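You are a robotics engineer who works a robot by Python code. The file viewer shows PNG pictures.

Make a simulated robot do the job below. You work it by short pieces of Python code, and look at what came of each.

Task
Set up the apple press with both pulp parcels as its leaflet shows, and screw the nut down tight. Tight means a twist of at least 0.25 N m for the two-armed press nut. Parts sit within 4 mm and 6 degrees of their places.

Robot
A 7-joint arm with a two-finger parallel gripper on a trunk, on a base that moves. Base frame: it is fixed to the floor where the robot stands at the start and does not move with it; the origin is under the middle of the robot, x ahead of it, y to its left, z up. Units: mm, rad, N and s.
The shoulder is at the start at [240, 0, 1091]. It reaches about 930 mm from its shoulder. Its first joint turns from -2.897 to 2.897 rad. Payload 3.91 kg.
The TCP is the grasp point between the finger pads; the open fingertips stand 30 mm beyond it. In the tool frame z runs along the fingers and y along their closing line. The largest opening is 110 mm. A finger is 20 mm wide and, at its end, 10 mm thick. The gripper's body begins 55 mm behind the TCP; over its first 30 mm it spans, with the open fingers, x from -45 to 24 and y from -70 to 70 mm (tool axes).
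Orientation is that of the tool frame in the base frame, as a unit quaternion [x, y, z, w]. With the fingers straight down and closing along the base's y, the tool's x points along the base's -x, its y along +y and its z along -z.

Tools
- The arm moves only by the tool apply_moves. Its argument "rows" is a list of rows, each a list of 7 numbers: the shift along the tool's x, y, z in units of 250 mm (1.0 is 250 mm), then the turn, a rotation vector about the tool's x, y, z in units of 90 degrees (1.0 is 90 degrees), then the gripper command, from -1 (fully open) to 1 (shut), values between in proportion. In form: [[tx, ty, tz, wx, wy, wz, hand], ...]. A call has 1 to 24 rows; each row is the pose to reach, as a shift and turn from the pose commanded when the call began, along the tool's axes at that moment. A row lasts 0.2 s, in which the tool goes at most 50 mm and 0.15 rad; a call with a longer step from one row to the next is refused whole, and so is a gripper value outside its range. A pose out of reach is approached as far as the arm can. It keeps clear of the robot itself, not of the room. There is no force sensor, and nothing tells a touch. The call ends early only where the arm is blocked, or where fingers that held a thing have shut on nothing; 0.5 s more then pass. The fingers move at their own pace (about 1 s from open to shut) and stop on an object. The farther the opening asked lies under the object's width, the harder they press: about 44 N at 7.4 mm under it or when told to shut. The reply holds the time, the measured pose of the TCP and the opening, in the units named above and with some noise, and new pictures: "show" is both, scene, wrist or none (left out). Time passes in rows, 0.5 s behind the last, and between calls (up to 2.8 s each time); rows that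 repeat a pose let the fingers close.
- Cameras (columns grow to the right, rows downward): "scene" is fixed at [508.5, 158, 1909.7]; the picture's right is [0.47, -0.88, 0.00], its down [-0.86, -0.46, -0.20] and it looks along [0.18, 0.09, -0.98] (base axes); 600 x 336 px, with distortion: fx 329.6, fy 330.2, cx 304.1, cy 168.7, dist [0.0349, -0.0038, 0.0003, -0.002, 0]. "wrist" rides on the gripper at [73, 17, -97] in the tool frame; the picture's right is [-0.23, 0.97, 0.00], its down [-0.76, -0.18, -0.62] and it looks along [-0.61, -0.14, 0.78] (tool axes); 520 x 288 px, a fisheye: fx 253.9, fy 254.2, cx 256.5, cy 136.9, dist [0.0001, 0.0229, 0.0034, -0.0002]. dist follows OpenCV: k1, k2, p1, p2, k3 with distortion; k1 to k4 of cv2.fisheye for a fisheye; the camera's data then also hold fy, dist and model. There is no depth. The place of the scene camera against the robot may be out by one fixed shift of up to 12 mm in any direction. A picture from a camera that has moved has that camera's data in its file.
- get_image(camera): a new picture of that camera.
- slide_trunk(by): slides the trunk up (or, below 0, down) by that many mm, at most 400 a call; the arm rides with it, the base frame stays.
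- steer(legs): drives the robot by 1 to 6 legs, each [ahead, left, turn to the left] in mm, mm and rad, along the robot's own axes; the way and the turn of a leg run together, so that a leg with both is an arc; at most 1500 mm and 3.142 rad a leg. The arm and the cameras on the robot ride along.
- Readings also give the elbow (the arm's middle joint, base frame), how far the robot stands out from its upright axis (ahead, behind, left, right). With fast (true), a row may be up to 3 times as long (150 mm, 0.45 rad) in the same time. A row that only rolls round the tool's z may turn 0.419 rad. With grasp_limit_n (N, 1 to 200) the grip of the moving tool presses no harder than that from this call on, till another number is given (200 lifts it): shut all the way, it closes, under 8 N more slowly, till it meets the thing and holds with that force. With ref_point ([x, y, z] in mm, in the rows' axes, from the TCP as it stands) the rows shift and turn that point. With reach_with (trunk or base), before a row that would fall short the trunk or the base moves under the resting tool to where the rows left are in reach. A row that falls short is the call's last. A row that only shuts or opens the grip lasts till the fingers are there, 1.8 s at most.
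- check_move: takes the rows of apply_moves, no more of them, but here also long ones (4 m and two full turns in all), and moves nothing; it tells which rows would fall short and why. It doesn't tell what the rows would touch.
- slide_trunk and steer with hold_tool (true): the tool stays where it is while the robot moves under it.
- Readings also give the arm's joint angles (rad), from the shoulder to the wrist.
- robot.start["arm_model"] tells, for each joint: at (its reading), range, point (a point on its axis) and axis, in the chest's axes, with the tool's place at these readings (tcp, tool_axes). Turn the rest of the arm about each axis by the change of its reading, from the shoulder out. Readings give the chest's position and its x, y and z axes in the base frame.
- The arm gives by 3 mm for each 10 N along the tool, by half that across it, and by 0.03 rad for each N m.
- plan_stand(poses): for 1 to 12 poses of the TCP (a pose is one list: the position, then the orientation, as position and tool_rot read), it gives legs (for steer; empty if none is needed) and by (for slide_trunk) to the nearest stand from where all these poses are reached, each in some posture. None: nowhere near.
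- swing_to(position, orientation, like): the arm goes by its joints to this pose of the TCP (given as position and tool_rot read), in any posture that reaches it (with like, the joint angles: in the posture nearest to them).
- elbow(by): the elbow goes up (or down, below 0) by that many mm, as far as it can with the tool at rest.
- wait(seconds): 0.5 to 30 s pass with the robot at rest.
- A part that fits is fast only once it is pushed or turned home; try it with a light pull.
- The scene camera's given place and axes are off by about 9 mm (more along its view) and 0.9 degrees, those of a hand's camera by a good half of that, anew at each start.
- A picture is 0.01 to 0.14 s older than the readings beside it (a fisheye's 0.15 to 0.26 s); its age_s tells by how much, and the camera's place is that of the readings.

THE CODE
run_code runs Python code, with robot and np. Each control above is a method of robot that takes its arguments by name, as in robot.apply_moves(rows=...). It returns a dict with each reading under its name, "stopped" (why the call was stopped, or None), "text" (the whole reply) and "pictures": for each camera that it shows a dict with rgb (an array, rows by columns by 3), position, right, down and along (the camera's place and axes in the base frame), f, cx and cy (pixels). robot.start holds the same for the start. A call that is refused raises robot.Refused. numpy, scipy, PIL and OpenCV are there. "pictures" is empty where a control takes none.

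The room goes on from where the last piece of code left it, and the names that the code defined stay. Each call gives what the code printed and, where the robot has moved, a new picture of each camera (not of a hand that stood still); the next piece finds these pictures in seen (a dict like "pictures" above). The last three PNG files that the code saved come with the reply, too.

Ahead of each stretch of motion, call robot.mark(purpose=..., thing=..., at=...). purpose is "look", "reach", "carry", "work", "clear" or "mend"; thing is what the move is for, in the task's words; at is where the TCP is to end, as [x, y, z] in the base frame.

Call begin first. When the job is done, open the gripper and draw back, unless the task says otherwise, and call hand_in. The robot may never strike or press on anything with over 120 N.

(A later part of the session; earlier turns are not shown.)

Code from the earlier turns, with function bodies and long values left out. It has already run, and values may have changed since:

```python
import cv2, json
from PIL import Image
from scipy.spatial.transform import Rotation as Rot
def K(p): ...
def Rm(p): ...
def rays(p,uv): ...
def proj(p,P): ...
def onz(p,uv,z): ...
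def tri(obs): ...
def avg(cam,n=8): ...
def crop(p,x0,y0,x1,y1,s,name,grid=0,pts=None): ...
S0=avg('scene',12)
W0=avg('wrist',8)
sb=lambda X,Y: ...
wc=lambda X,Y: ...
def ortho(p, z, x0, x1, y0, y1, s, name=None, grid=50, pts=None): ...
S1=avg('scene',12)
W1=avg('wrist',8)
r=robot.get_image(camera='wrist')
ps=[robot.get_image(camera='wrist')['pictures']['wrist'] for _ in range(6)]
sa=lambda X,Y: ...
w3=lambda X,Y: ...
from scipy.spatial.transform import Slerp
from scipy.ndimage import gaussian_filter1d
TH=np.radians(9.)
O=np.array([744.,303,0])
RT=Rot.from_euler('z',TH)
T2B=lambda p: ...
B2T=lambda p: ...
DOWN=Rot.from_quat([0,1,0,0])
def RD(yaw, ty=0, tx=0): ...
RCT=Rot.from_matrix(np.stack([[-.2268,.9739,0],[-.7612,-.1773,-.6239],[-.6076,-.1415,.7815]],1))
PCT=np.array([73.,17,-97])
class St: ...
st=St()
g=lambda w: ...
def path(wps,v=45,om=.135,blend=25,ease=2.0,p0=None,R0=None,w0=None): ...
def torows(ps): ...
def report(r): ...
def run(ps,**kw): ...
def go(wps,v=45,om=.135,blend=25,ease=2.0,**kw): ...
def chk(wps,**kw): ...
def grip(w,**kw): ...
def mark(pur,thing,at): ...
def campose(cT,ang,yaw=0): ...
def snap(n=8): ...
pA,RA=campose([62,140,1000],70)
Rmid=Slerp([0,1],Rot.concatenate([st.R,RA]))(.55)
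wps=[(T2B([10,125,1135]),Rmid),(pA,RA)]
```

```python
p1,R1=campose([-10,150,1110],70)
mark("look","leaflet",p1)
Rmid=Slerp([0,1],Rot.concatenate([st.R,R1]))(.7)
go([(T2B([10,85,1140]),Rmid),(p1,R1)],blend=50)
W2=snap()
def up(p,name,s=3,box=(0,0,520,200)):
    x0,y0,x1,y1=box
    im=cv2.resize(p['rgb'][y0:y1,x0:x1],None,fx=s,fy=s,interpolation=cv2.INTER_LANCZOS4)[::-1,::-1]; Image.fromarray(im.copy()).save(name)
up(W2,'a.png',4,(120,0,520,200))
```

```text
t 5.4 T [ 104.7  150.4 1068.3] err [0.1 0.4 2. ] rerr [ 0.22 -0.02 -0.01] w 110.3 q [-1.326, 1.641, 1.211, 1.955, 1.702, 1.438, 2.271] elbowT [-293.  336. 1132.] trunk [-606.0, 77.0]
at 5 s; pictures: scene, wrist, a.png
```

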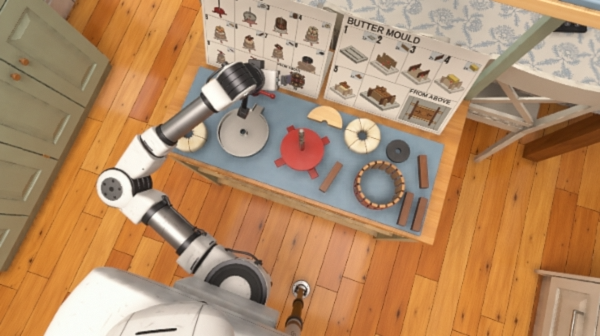

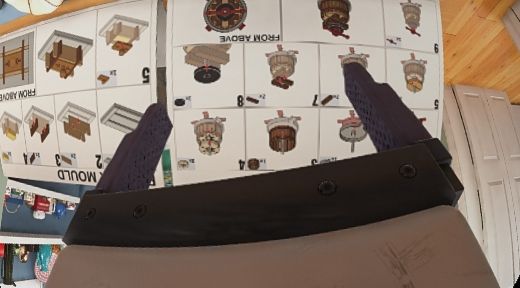

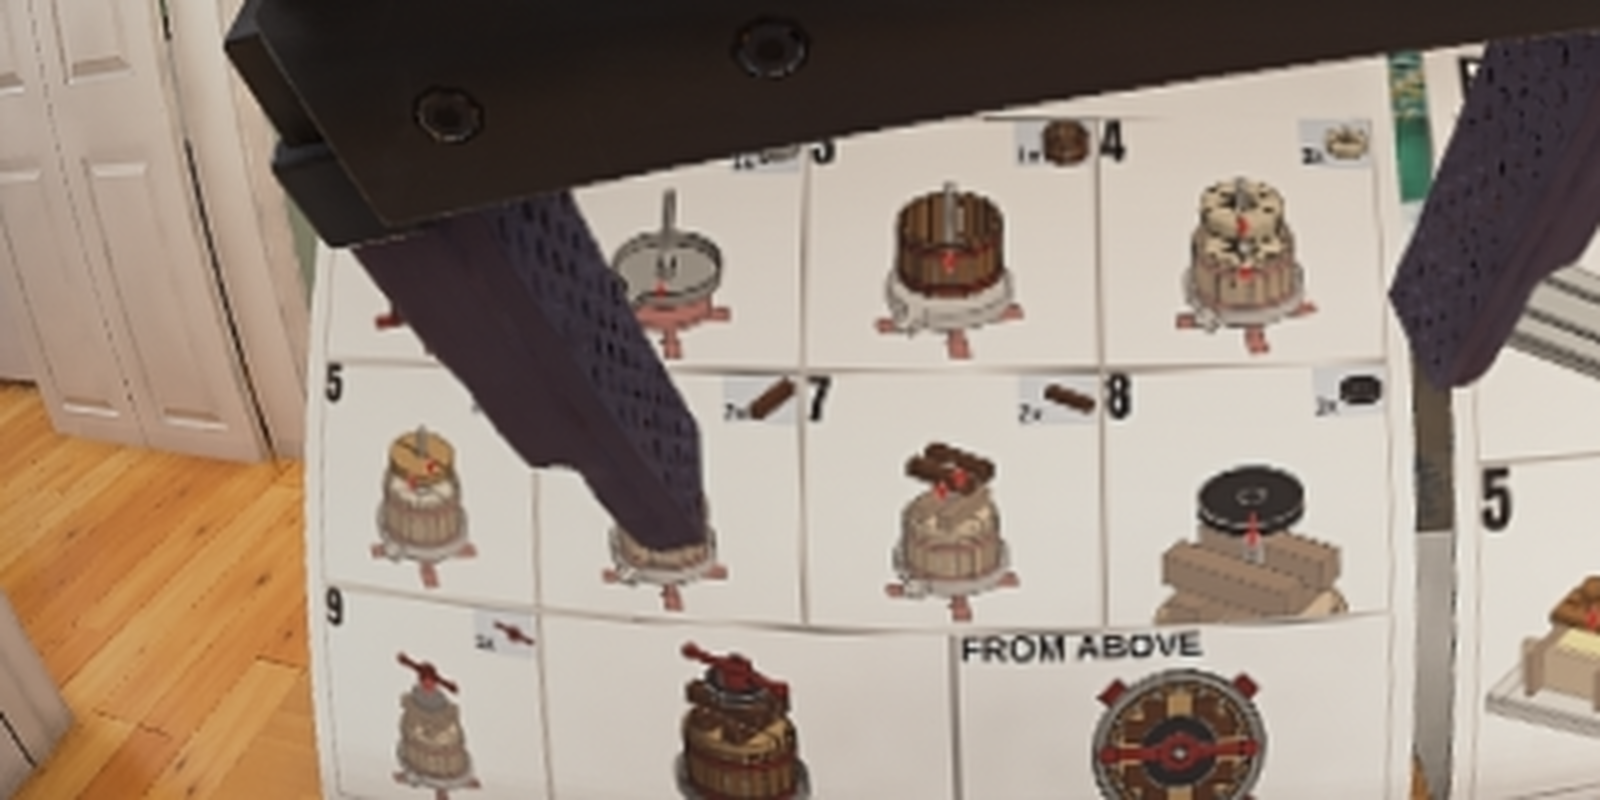

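```python
u4=lambda X,Y:np.array([520-X/4-.5,200-Y/4-.5])
for n,o in [('9',[(W1,w3(1511,408)),(W2,u4(334,607))]),('5',[(W1,w3(1544,503)),(W2,u4(334,383))]),('8',[(W0,wc(1261,917)),(W2,u4(1119,398))]),('top',[(W0,wc(1156,725)),(W2,u4(1180,753))]),('wash',[(W0,wc(1181,884)),(W2,u4(1251,496))])]:
    X,e=tri(o); print(n,B2T(X),e)
```

```text
9 [244.616 438.602 868.979] [array([-0. ,  0.1]), array([ 0.1, -0.1])]
5 [286.806 436.251 948.371] [array([0.2, 0.3]), array([-0.2, -0.5])]
8 [287.286 128.645 951.123] [array([-0. , -0.1]), array([-0. ,  0.2])]
top [227.623 108.315 841.787] [array([0. , 0.3]), array([ 0.1, -0.5])]
wash [272.358  84.128 919.114] [array([0.1, 0.3]), array([ 0.1, -0.6])]
at 5 s; pictures: none, as the robot has not moved
```

```python
p2,R2=campose([78,118,955],66)
mark("look","leaflet",p2)
go([(p2,R2)])
W3=snap(12)
def leaf(p,v0,v1,s0,s1,sc,name):
    a=np.arctan(.545); ss=s1-(np.arange(int((s1-s0)*sc))+.5)/sc; vs=v1-(np.arange(int((v1-v0)*sc))+.5)/sc
    S,V=np.meshgrid(ss,vs,indexing='ij')
    P=T2B(np.stack([210.6+S.ravel()*np.sin(a),V.ravel(),810+S.ravel()*np.cos(a)],1))
    uv=proj(p,P).reshape(*S.shape,2).astype(np.float32)
    im=cv2.remap(p['rgb'],uv[...,0],uv[...,1],cv2.INTER_LANCZOS4); Image.fromarray(im).save(name); return im
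leaf(W3,20,340,-15,180,4.5,'a.png'); leaf(W3,60,160,-15,85,10,'b.png');
```

```text
t 7.2 T [186.9 116.9 902.8] err [-2.1 -1.4 -0.6] rerr [-0.17  0.06 -0.08] w 110.3 q [-1.107, 1.463, 1.503, 1.74, 1.951, 1.271, 2.255] elbowT [-218.  300. 1057.] trunk [-606.0, 77.0]
at 7 s; pictures: scene, wrist, a.png, b.png
```

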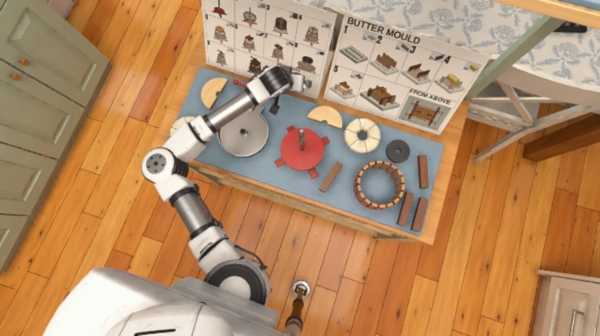

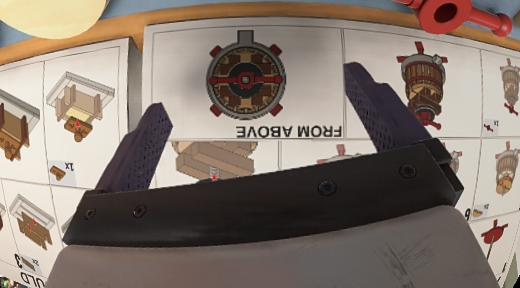

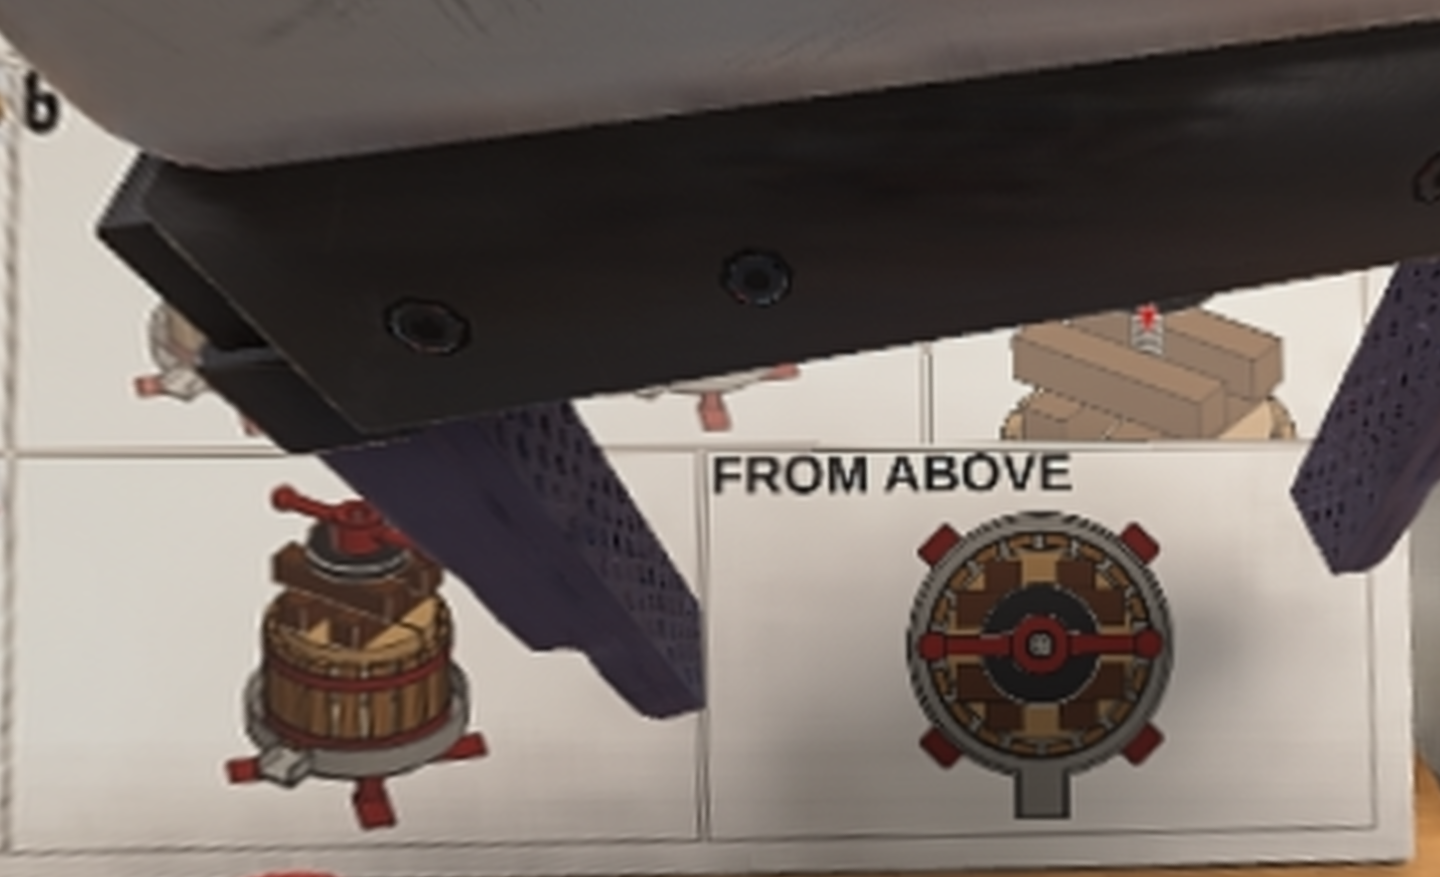

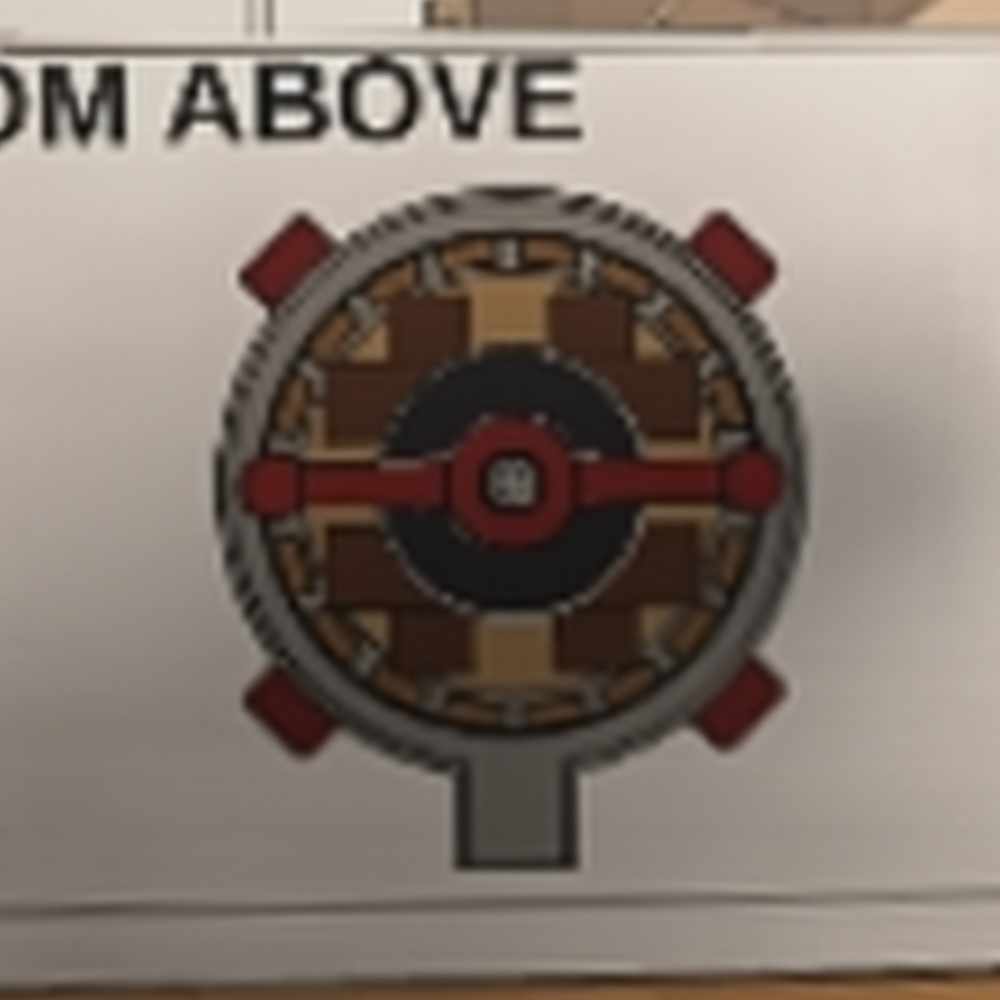

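```python
p3,R3=campose([85,335,972],72)
mark("look","leaflet",p3)
go([(p3,R3)])
W4=snap(12)
leaf(W4,210,440,-15,180,6,'a.png');
```

```text
t 9.3 T [199.9 334.6 930.6] err [-1.  -0.5 -1.7] rerr [-0.12  0.    0.12] w 110.3 q [-1.274, 1.45, 1.405, 1.372, 1.766, 1.129, 2.826] elbowT [-270.  328. 1058.] trunk [-610.0, 72.0]
at 9 s; pictures: scene, wrist, a.png
```

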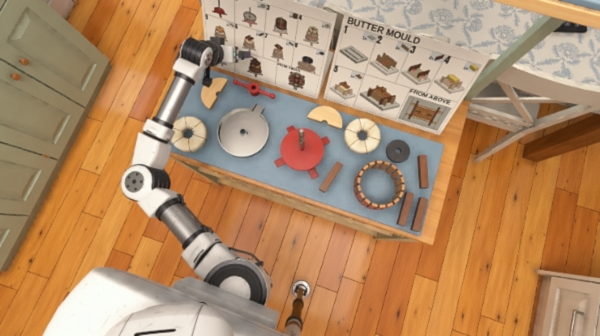

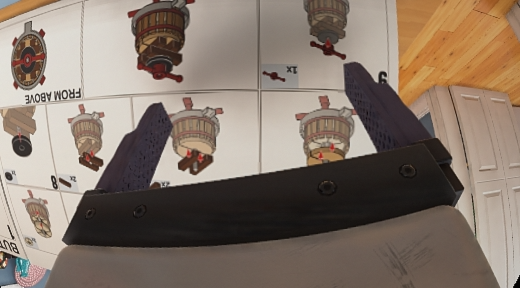

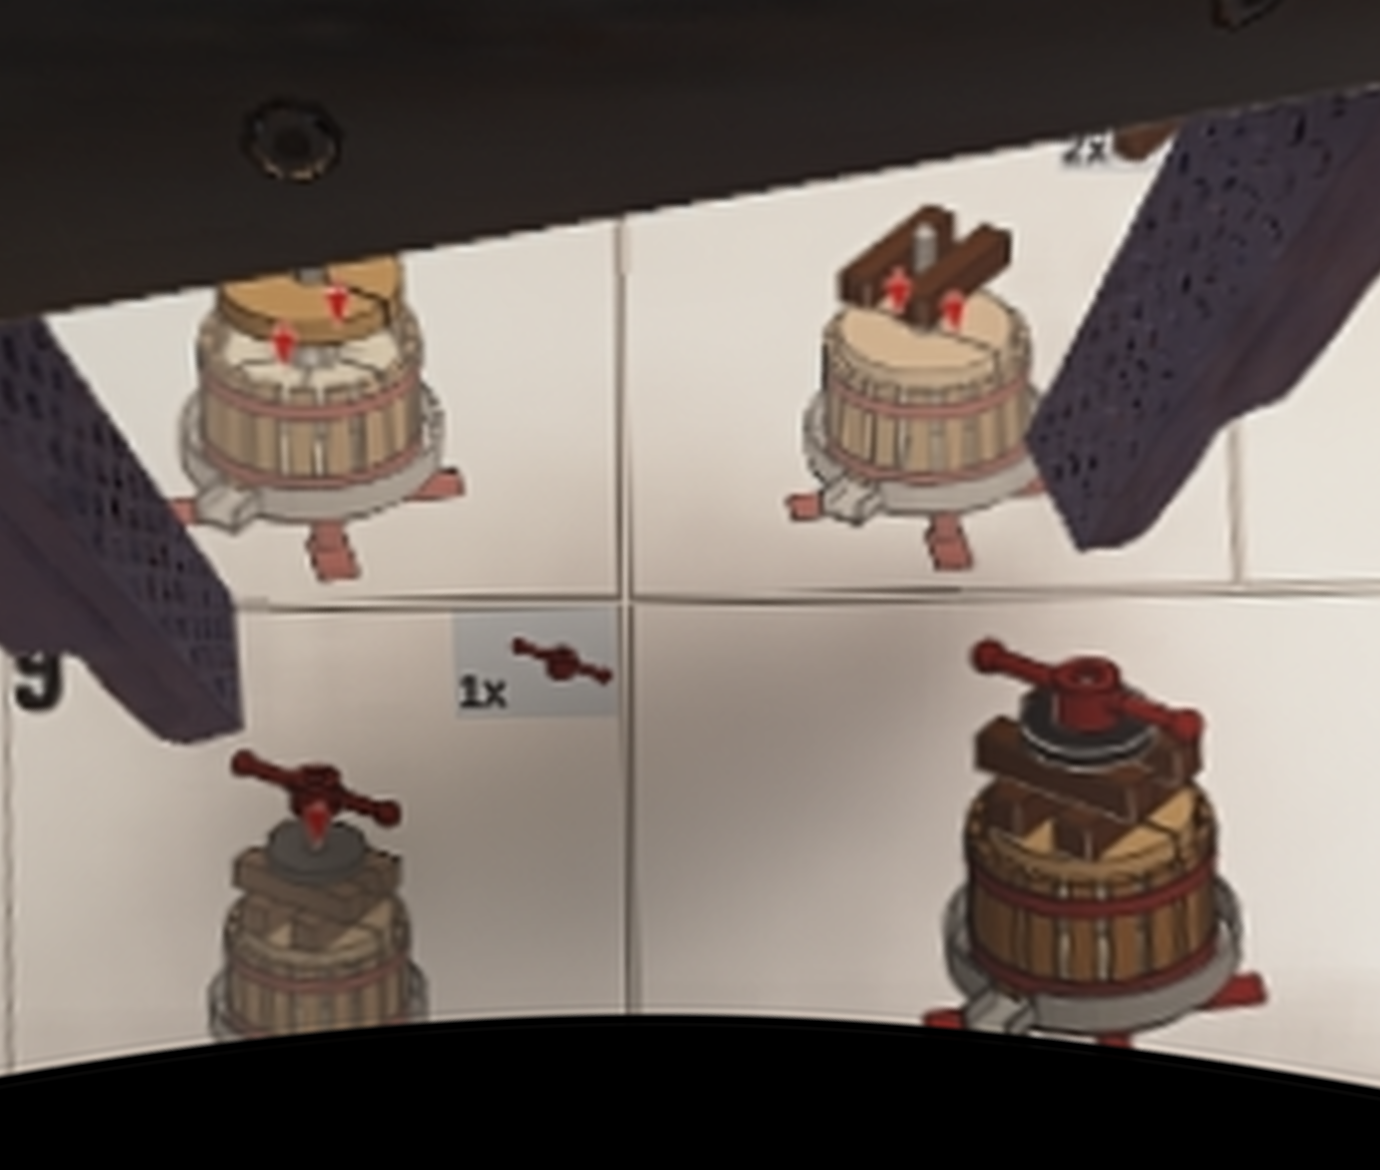

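```python
p=T2B([0,121,900])
mark("reach","juice tray",p)
go([(p,RD(0),40)])
W5=snap(); S2=avg('scene',12)
crop(W5,0,0,520,220,3,'a.png',40)
```

```text
t 11.9 T [ -0.5 121.5 901. ] err [-0.6  0.4  1. ] rerr [-0.11 -0.01  0.06] w 39.0 q [-1.333, 1.569, 1.538, 2.072, 1.557, 1.599, 2.402] elbowT [-292.  337. 1098.] trunk [-610.0, 72.0]
at 12 s; pictures: scene, wrist, a.png
```

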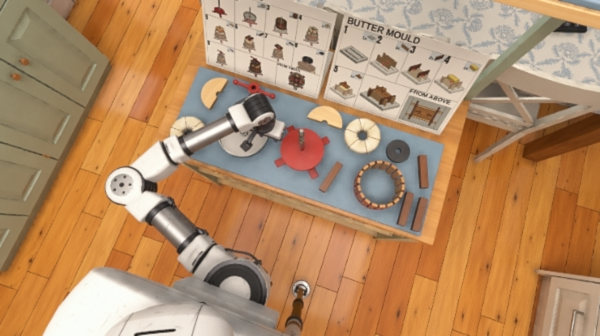

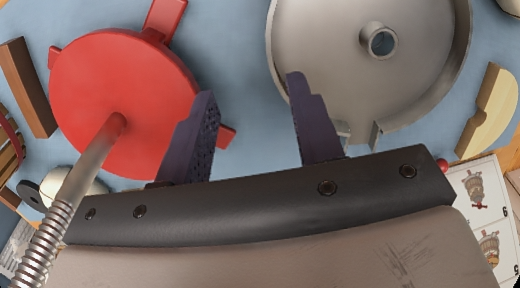

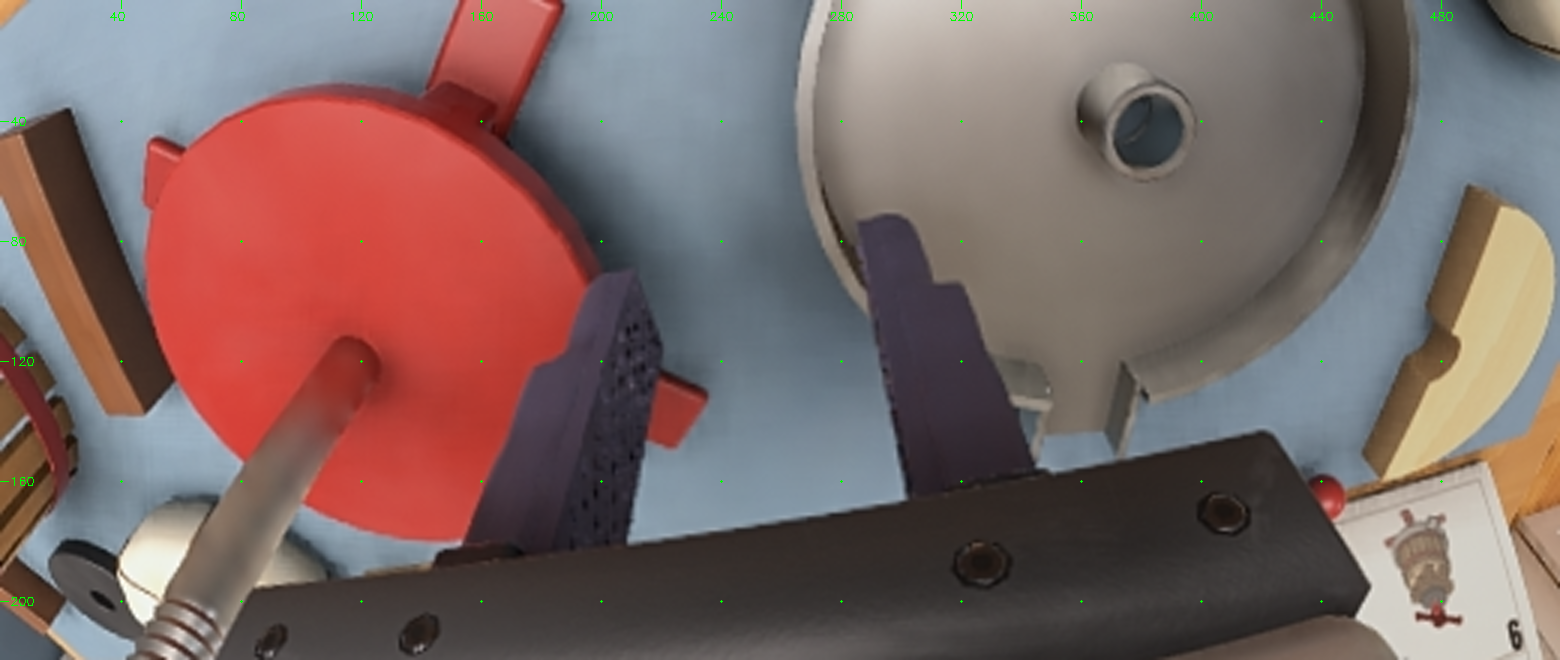

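```python
def tiles(items,name,h=12,s=14,cols=4,gam=1.):
    ims=[]
    for it in items:
        p,u,v=it[:3]; u=int(round(u)); v=int(round(v))
        im=cv2.copyMakeBorder(p['rgb'],h,h,h,h,cv2.BORDER_CONSTANT)[v:v+2*h+1,u:u+2*h+1]
        im=(255*(im/255.)**gam).astype(np.uint8)
        im=cv2.resize(im,None,fx=s,fy=s,interpolation=cv2.INTER_CUBIC).copy()
        for x in range(u-h,u+h+1):
            if x%5==0:
                X=int((x-u+h+.5)*s); cv2.putText(im,str(x),(X-12,12),0,.4,(0,255,0),1)
                for y in range(v-h,v+h+1):
                    if y%5==0: cv2.circle(im,(X,int((y-v+h+.5)*s)),1,(0,255,0),-1)
        for y in range(v-h,v+h+1):
            if y%5==0: cv2.putText(im,str(y),(1,int((y-v+h+.5)*s)+4),0,.4,(0,255,0),1)
        cv2.circle(im,(int((it[1]-u+h+.5)*s),int((it[2]-v+h+.5)*s)),3,(0,255,255),1)
        im[:2]=0; im[:,:2]=0; ims.append(im)
    while len(ims)%cols: ims.append(np.zeros_like(ims[0]))
    Image.fromarray(np.vstack([np.hstack(ims[i:i+cols]) for i in range(0,len(ims),cols)])).save(name)
CT=dict(W5); CT['position']=PCT; CT['right'],CT['down'],CT['along']=RCT.as_matrix().T
its=[]
for p,w in [(W4,110.3),(W5,39)]:
    for y in (-1,1):
        for x in (10,-10):
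            uv=proj(CT,[x,y*w/2,30])[0]; its.append((p,*uv)); print(w,y,x,uv)
tiles(its,'a.png',gam=.6)
print(onz(CT,[[423,143],[84,196]],-55))
```

```text
110.3 -1 10 [164.917 106.618]
110.3 -1 -10 [177.458 131.877]
110.3 1 10 [348.65   68.677]
110.3 1 -10 [349.84   98.808]
39 -1 10 [219.311  93.453]
39 -1 -10 [229.219 121.246]
39 1 10 [286.779  79.398]
39 1 -10 [292.264 109.112]
[[ 28.892  49.899 -55.   ]
 [ 29.028 -51.456 -55.   ]]
at 12 s; pictures: a.png
```

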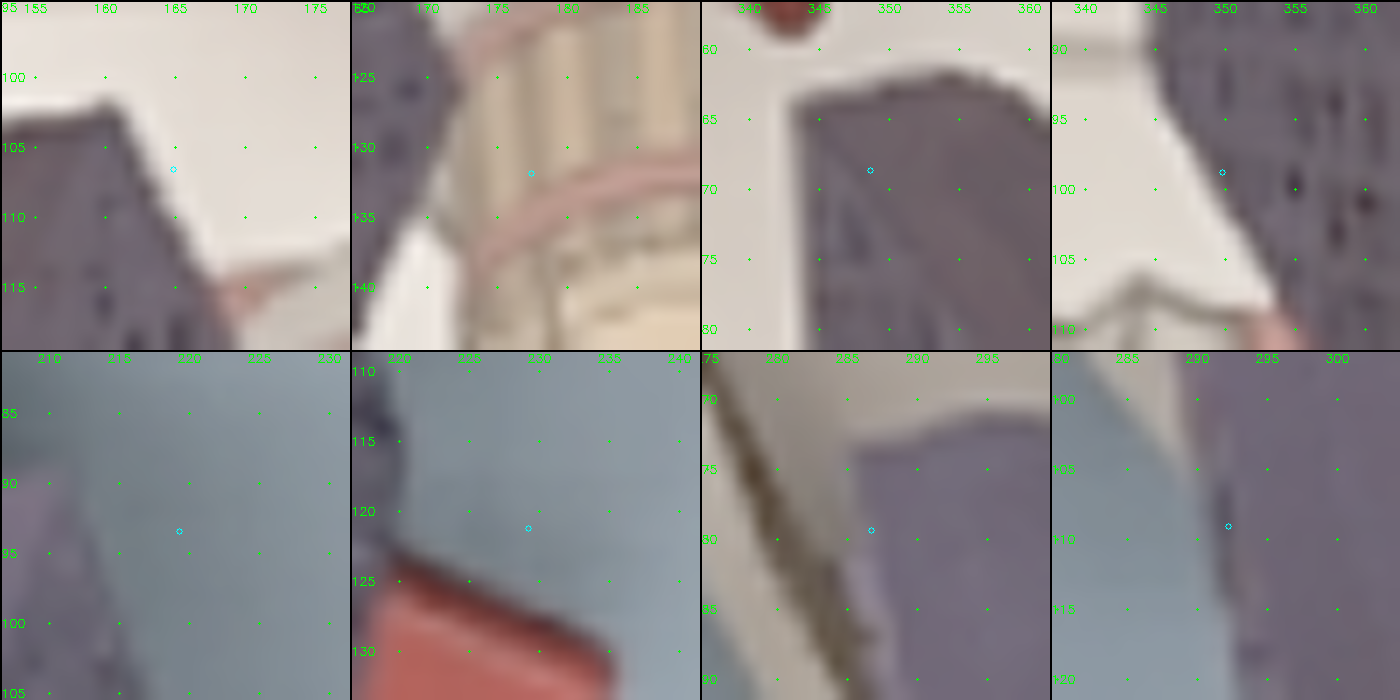

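```python
V={'S':S0,'W0':W0,'W1':W1,'W2':W2,'W3':W3,'W4':W4,'W5':W5}
def gmask(w):
    m=np.full((288,520),255,np.uint8)
    cv2.fillPoly(m,[np.array([(80,192),(425,139),(445,133),(468,190),(462,205),(520,288),(30,288)])],0)
    for y in (-1,1):
        P=[[x,y*(w/2+d),z] for x in (-14,15) for d,z in ((-4,34),(14,34),(22,5),(22,-55),(-4,-55))]
        cv2.fillConvexPoly(m,cv2.convexHull((proj(CT,P)-[4.6,5.1]).astype(np.int32)),0)
    m[:2]=0;m[:,:2]=0;m[:,-2:]=0
    return m
al=np.arctan(.545)
LP=lambda v,s:T2B(np.stack([210.6+s*np.sin(al),v,810+s*np.cos(al)],-1).reshape(-1,3))
def rect(n):
    p=V[n]; S,Vv=np.meshgrid(np.arange(-30,290.),np.arange(-420,480.),indexing='ij')
    uv=proj(p,LP(Vv,S)).reshape(*S.shape,2).astype(np.float32)
    gr=cv2.cvtColor(p['rgb'],cv2.COLOR_RGB2GRAY).astype(np.float32)
    m=gmask(42 if n=='W5' else 110) if n!='S' else np.full(gr.shape,255,np.uint8)
    return cv2.GaussianBlur(cv2.remap(gr,uv[...,0],uv[...,1],cv2.INTER_CUBIC),(0,0),1.5),cv2.remap(m,uv[...,0],uv[...,1],cv2.INTER_NEAREST)>0
RC={n:rect(n) for n in V}
obs={}
h=16;m=16
for ref in ['W2','W3','W4','S']:
    im,mk=RC[ref]; mk2=cv2.erode(mk.astype(np.uint8),np.ones((2*h+5,2*h+5),np.uint8)); mk2[:h+m+10]=0; mk2[-h-m-1:]=0; mk2[:,:h+m+10]=0; mk2[:,-h-m-5:]=0; mk2[:,400:465]=0
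    cs=cv2.goodFeaturesToTrack(im,40,.03,25,mask=mk2,blockSize=21)
    for c in cs[:,0].astype(int):
        x,y=c; t=im[y-h:y+h+1,x-h:x+h+1]; o={}
        for n in V:
            i2,m2=RC[n]; res=cv2.matchTemplate(i2[y-h-m:y+h+m+1,x-h-m:x+h+m+1],t,cv2.TM_CCOEFF_NORMED)
            j,i=np.unravel_index(res.argmax(),res.shape)
            if res[j,i]<.88 or min(i,j)==0 or max(i,j)==2*m: continue
            X,Y=x+i-m,y+j-m
            if not m2[Y-h:Y+h+1,X-h:X+h+1].all(): continue
            dx=.5*(res[j,i-1]-res[j,i+1])/(res[j,i-1]-2*res[j,i]+res[j,i+1]); dy=.5*(res[j-1,i]-res[j+1,i])/(res[j-1,i]-2*res[j,i]+res[j+1,i])
            o[n]=proj(V[n],LP(np.array(X+dx-420),np.array(Y+dy-30)))[0]
        if len(o)>=3: obs[f'L{ref}_{x}_{y}']=o
print(len(obs),{n:sum(n in o for o in obs.values()) for n in V})
# table landmarks, first guesses
G={'f2a':{'W0':wc(1149,226),'W1':w3(1144,36)},'f2b':{'W0':wc(1174,254),'W1':w3(1170,61)},
'f1a':{'W0':wc(943,290),'W1':w3(945,66)},'f1b':{'W0':wc(917,335),'W1':w3(919,98)},
'blkA':{'W0':wc(906,275),'W1':w3(884,41)},'blkB':{'W0':wc(860,508),'W1':w3(872,225)},
'brdA':{'W1':w3(1479,170),'W5':w3(1502,203)},'brdB':{'W1':w3(1432,311),'W5':w3(1383,480)},
'tube':{'W1':w3(1352,138),'W5':w3(1149,130)},'spb':{'W0':wc(1096,450),'W5':w3(353,364)}}
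GX={k:tri([(V[n],uv) for n,uv in o.items()])[0] for k,o in G.items()}
for k in GX: print(k,B2T(GX[k]))
ks=list(G)
for f,kk in (('a.png',ks[:4]),('b.png',ks[4:7]),('c.png',ks[7:])):
    tiles([(V[n],*proj(V[n],GX[k])[0]) if (n=='S' or (0<proj(V[n],GX[k])[0,0]<519 and proj(V[n],GX[k])[0,1]>0)) else (V[n],0,0) for k in kk for n in ('S','W0','W1','W5')],f,h=9,s=16,gam=.8)
```

```text
30 {'S': 4, 'W0': 22, 'W1': 6, 'W2': 25, 'W3': 18, 'W4': 26, 'W5': 2}
f2a [-78.412  61.093 813.45 ]
f2b [-62.543  76.329 816.715]
f1a [-75.18  -60.842 811.471]
f1b [-60.758 -79.128 817.022]
blkA [-99.541 -94.682 831.302]
blkB [   4.707 -119.67   834.115]
brdA [ 13.925 318.35  854.043]
brdB [162.207 349.6   815.427]
tube [ -0.673 222.659 816.121]
spb [  3.521   6.075 848.022]
at 12 s; pictures: a.png, b.png, c.png
```

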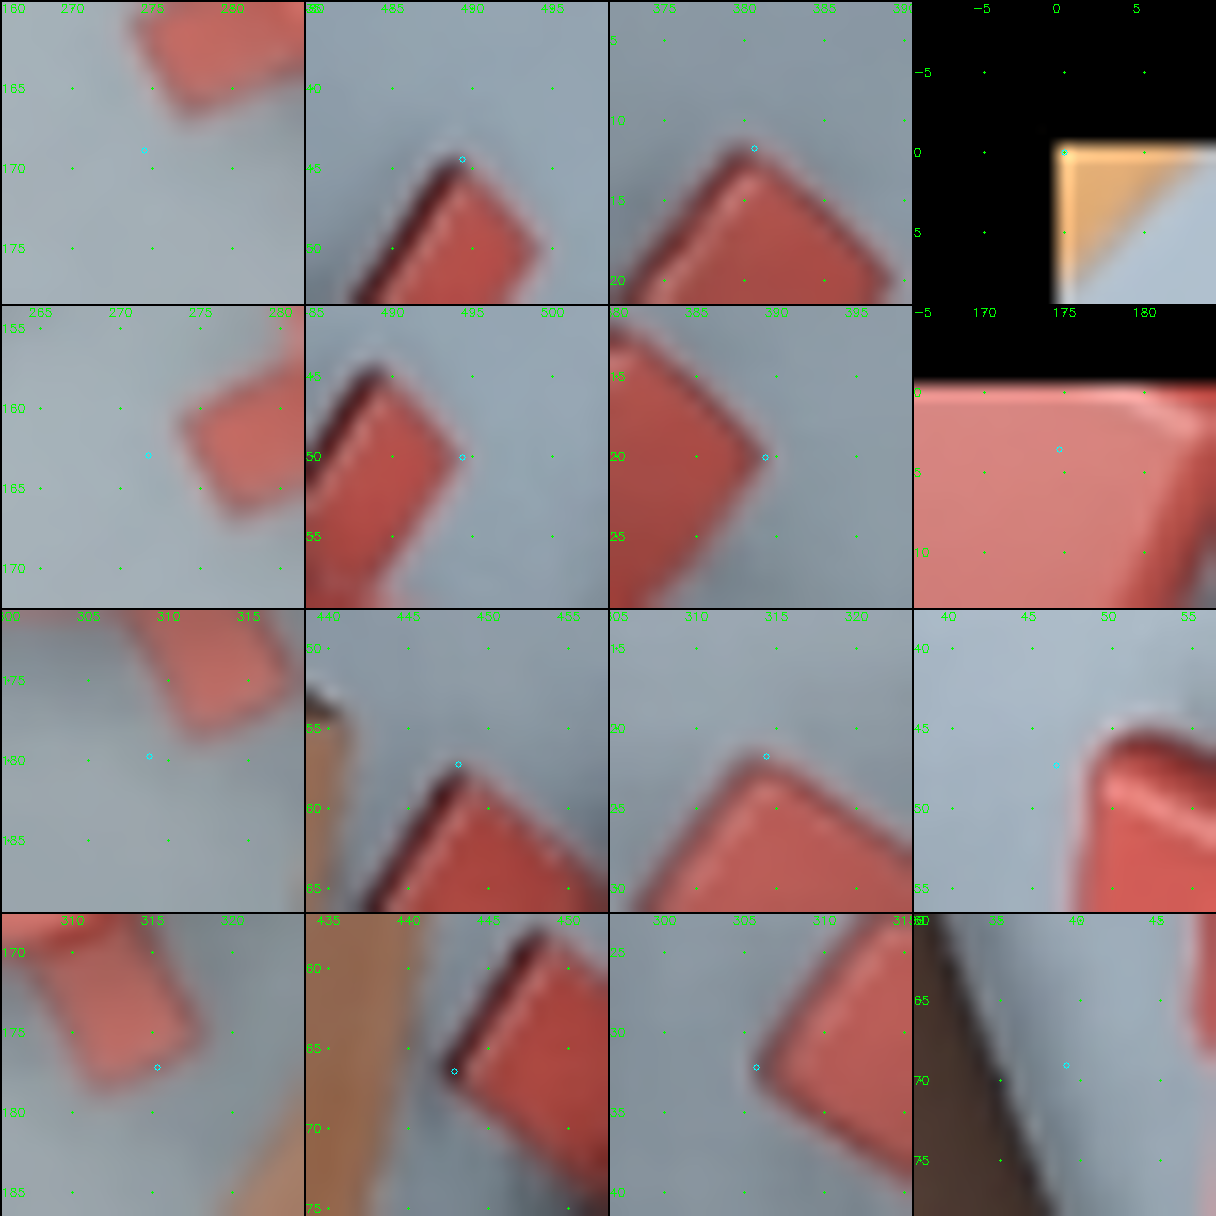

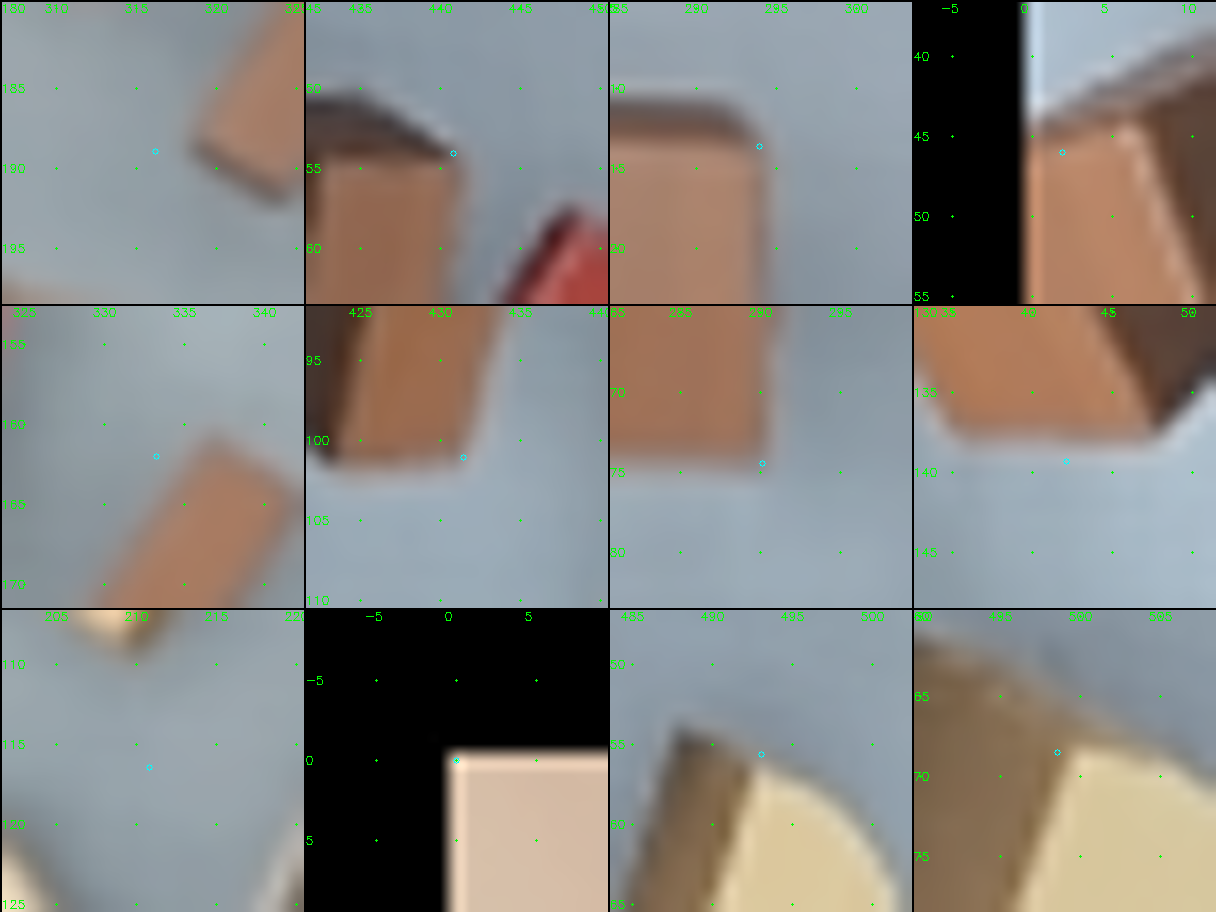

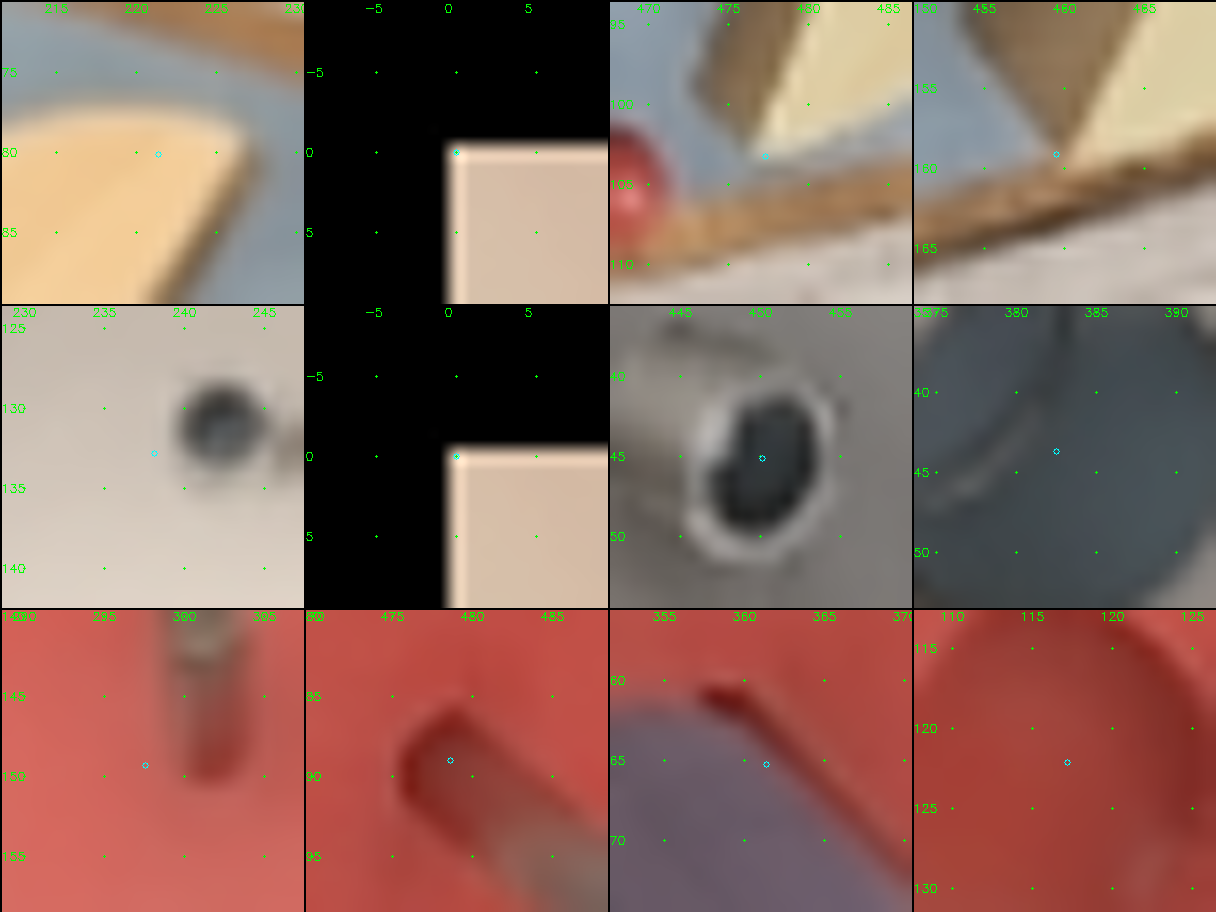

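```python
from scipy.optimize import least_squares
obs.update({
'f2a':{'S':(277.1,167.2),'W0':(489.9,45.2),'W1':(381.3,12.4)},
'f2b':{'S':(273.4,161),'W0':(494.4,50),'W1':(389.4,19.9)},
'f1a':{'S':(311.9,179),'W0':(448.9,58),'W1':(314.7,22.4),'W5':(48.9,47)},
'f1b':{'S':(318.3,175.6),'W0':(443.3,66.9),'W1':(306.4,32.7)},
'blkA':{'S':(318.6,188.3),'W0':(441.2,54.4),'W1':(294.5,13.6),'W5':(6.6,43.3)},
'blkB':{'S':(336.9,160.5),'W0':(431.4,101.3),'W1':(290.4,74.7),'W5':(47.8,137.9)},
'brdA':{'S':(209.3,108.6),'W1':(492.8,56),'W5':(499.4,67.9)},
'brdB':{'S':(227,79.2),'W1':(476.3,103.5),'W5':(460,159.7)},
'tube':{'S':(242.1,131),'W1':(450,45.4),'W5':(382.6,43)},
'spb':{'S':(301.6,148.1),'W0':(478.4,89.3),'W5':(117.3,122)}})
FING=[((10,-55.15,30),(161,101.7)),((-10,-55.15,30),(172.6,126)),((10,55.15,30),(343,63.5)),((-10,55.15,30),(344.5,92))]
def adj(p,d):
    q=dict(p); M=Rm(p); q['position']=p['position']+M@d[:3]; M=M@Rot.from_rotvec(np.radians(d[3:6])).as_matrix(); q['right'],q['down'],q['along']=M.T; return q
circ={}  # name -> dict(x=[cx,cy,cz,r], e={view:uv})
def BA():
    vn=list(V); pn=list(obs); cn=list(circ)
    X0=np.array([tri([(V[n],np.array(uv)) for n,uv in obs[k].items()])[0] for k in pn])
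    idx={n:[i for i,k in enumerate(pn) if n in obs[k]] for n in vn}; UV={n:np.array([obs[pn[i]][n] for i in idx[n]]).reshape(-1,2) for n in vn}
    nv=6+6*len(vn)
    def cams(x): return {n:adj(V[n],x[6+6*i:12+6*i]+(0 if n=='S' else x[:6])) for i,n in enumerate(vn)}
    def f(x,show=False):
        C=cams(x); X=x[nv:nv+3*len(pn)].reshape(-1,3); CC=x[nv+3*len(pn):].reshape(-1,4); r=[x[:3]/3.5,x[3:6]/.35]
        for i,n in enumerate(vn):
            d=x[6+6*i:12+6*i]; r+=[d[:3]/(9 if n=='S' else .6),d[3:]/(.6 if n=='S' else .1)]
            if len(idx[n]):
                e=(proj(C[n],X[idx[n]])-UV[n]).ravel(); r.append(e/.3)
                if show: print(n,len(idx[n]),'rms',np.sqrt(np.mean(e**2)).round(2),d.round(2))
        for c,k in zip(CC,cn):
            for n,uv in circ[k]['e'].items():
                P=onz(C[n],uv,c[2]); d=P-c[:3]; Q=c[:3]+d/np.linalg.norm(d,axis=1)[:,None]*c[3]
                tg=np.cross([0,0,1],d); a=proj(C[n],Q); t=proj(C[n],Q+tg*.001)-a; t/=np.linalg.norm(t,axis=1)[:,None]
                e=(uv-a)[:,0]*t[:,1]-(uv-a)[:,1]*t[:,0]; r.append(e/.3*min(1,np.sqrt(12/len(e))))
                if show: print(k,n,len(e),np.sqrt(np.mean(e**2)).round(2))
        e=proj(adj(CT,x[:6]),[a for a,b in FING])-[b for a,b in FING]; r.append(e.ravel()/.8)
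        if show: print('fing',e.ravel().round(1))
        return np.concatenate(r)
    s=least_squares(f,np.r_[np.zeros(nv),X0.ravel(),np.array([circ[k]['x'] for k in cn]).ravel()],loss='soft_l1',x_scale='jac',max_nfev=60)
    f(s.x,True); print('HE',s.x[:6],'+-',np.sqrt(np.diag(np.linalg.inv(s.jac.T@s.jac))[:6]))
    X=dict(zip(pn,s.x[nv:nv+3*len(pn)].reshape(-1,3)))
    for k in pn:
        if k[0]!='L': print(k,B2T(X[k]).round(1))
    for c,k in zip(s.x[nv+3*len(pn):].reshape(-1,4),cn): circ[k]['x']=c; print(k,B2T(c[:3]).round(1),c[3].round(1))
    return s.x[:6],s.x[6:12],cams(s.x),X
HE,SE,C,PX=BA()
```

```text
S 14 rms 0.2 [-1.3   2.53  9.85  0.21 -0.63 -1.1 ]
W0 29 rms 0.09 [-0.47 -0.31 -0.14  0.06 -0.03 -0.01]
W1 15 rms 0.19 [ 0.92  0.1   0.18 -0.01  0.08 -0.04]
W2 25 rms 0.11 [ 0.16 -0.09  0.35 -0.01 -0.04 -0.03]
W3 18 rms 0.09 [-0.39  0.42 -1.02 -0.01  0.03  0.02]
W4 26 rms 0.06 [ 0.3  -0.34  0.03  0.01  0.03  0.44]
W5 9 rms 0.07 [-0.27  0.4   0.11 -0.02 -0.08 -0.04]
fing [-0.2 -0.6  0.7  0.5 -0.2 -0.9  0.   1. ]
HE [ 2.72   3.73  -0.578  0.069  0.135  0.008] +- [0.404 0.624 0.728 0.189 0.098 0.111]
f2a [-74.2  66.7 815.9]
f2b [-58.5  83.6 815.3]
f1a [-70.8 -56.1 814. ]
f1b [-55.4 -73.3 816.7]
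blkA [-95.6 -89.  830.7]
blkB [  11.3 -114.4  831.7]
brdA [ 33.7 357.4 828.3]
brdB [157.4 344.3 825.5]
tube [ -0.7 221.5 825.8]
spb [  6.7   8.3 850.9]
at 12 s; pictures: none, as the robot has not moved
```

```python
def cpts(c,r,a0=0,a1=360,n=72):
    a=np.radians(np.linspace(a0,a1,n,endpoint=False)); return T2B(np.array(c)+np.stack([r*np.cos(a),r*np.sin(a),0*a],1))
def edges(p,c,r,arcs,w=3,step=5,sign=0,chan=None,thr=3):
    from scipy.ndimage import map_coordinates
    out=[]; t=np.arange(-w-1,w+1.01,.25); im=p['rgb'].astype(float)
    for a0,a1 in arcs:
        n=max(int((a1-a0)/step),1)
        A=proj(p,cpts(c,r,a0,a1,n)); B=proj(p,cpts(c,r,a0+.1,a1+.1,n)); E=proj(p,cpts(c,r+1,a0,a1,n))
        for a,b,e in zip(A,B,E):
            d=b-a; d/=np.linalg.norm(d); nn=np.array([d[1],-d[0]]); nn*=np.sign(nn@(e-a))
            Q=a+t[:,None]*nn
            if Q.min()<1 or Q[:,0].max()>im.shape[1]-2 or Q[:,1].max()>im.shape[0]-2: continue
            pr=np.stack([map_coordinates(im[...,k],[Q[:,1],Q[:,0]],order=1) for k in range(3)],1)
            gr=gaussian_filter1d(pr,2.,axis=0,order=1)*4
            s=np.linalg.norm(gr,axis=1) if chan is None else gr@np.array(chan,float)
            i=4+s[4:-4].argmax()
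            if s[i]<thr or s[i]<s[i-1] or s[i]<s[i+1]: continue
            out.append(a+(t[i]+.25*.5*(s[i-1]-s[i+1])/(s[i-1]-2*s[i]+s[i+1]))*nn)
    return np.array(out).reshape(-1,2)
for n in ['W2','W3','W4','W5']:
    p=V[n]; R=Rot.from_matrix(Rm(p))*RCT.inv(); print(n,(p['position']-R.apply(PCT)-p['cmd'][0]),np.degrees((R*p['cmd'][1].inv()).as_rotvec()))
P=np.r_[cpts([6.7,8.3,851],71),cpts([-.7,221.5,826],88),cpts([-.7,221.5,826],12.5,n=24),cpts([-.7,221.5,826],9.5,n=24),cpts([6.7,8.3,851],7,n=16)]
crop(C['W5'],0,0,520,200,3,'a.png',pts=proj(C['W5'],P)); crop(C['W1'],290,0,520,130,6,'b.png',pts=proj(C['W1'],P)); crop(C['S'],205,95,345,185,9,'c.png',pts=proj(C['S'],P))
```

```text
W2 [-0.29   0.536  1.526] [ 0.352  0.093 -0.124]
W3 [ 0.371 -0.599  0.28 ] [-0.211  0.082 -0.084]
W4 [-0.009 -0.875 -2.023] [-0.32   0.061  0.06 ]
W5 [-0.051  0.204  0.698] [-0.087  0.084  0.025]
at 12 s; pictures: a.png, b.png, c.png
```

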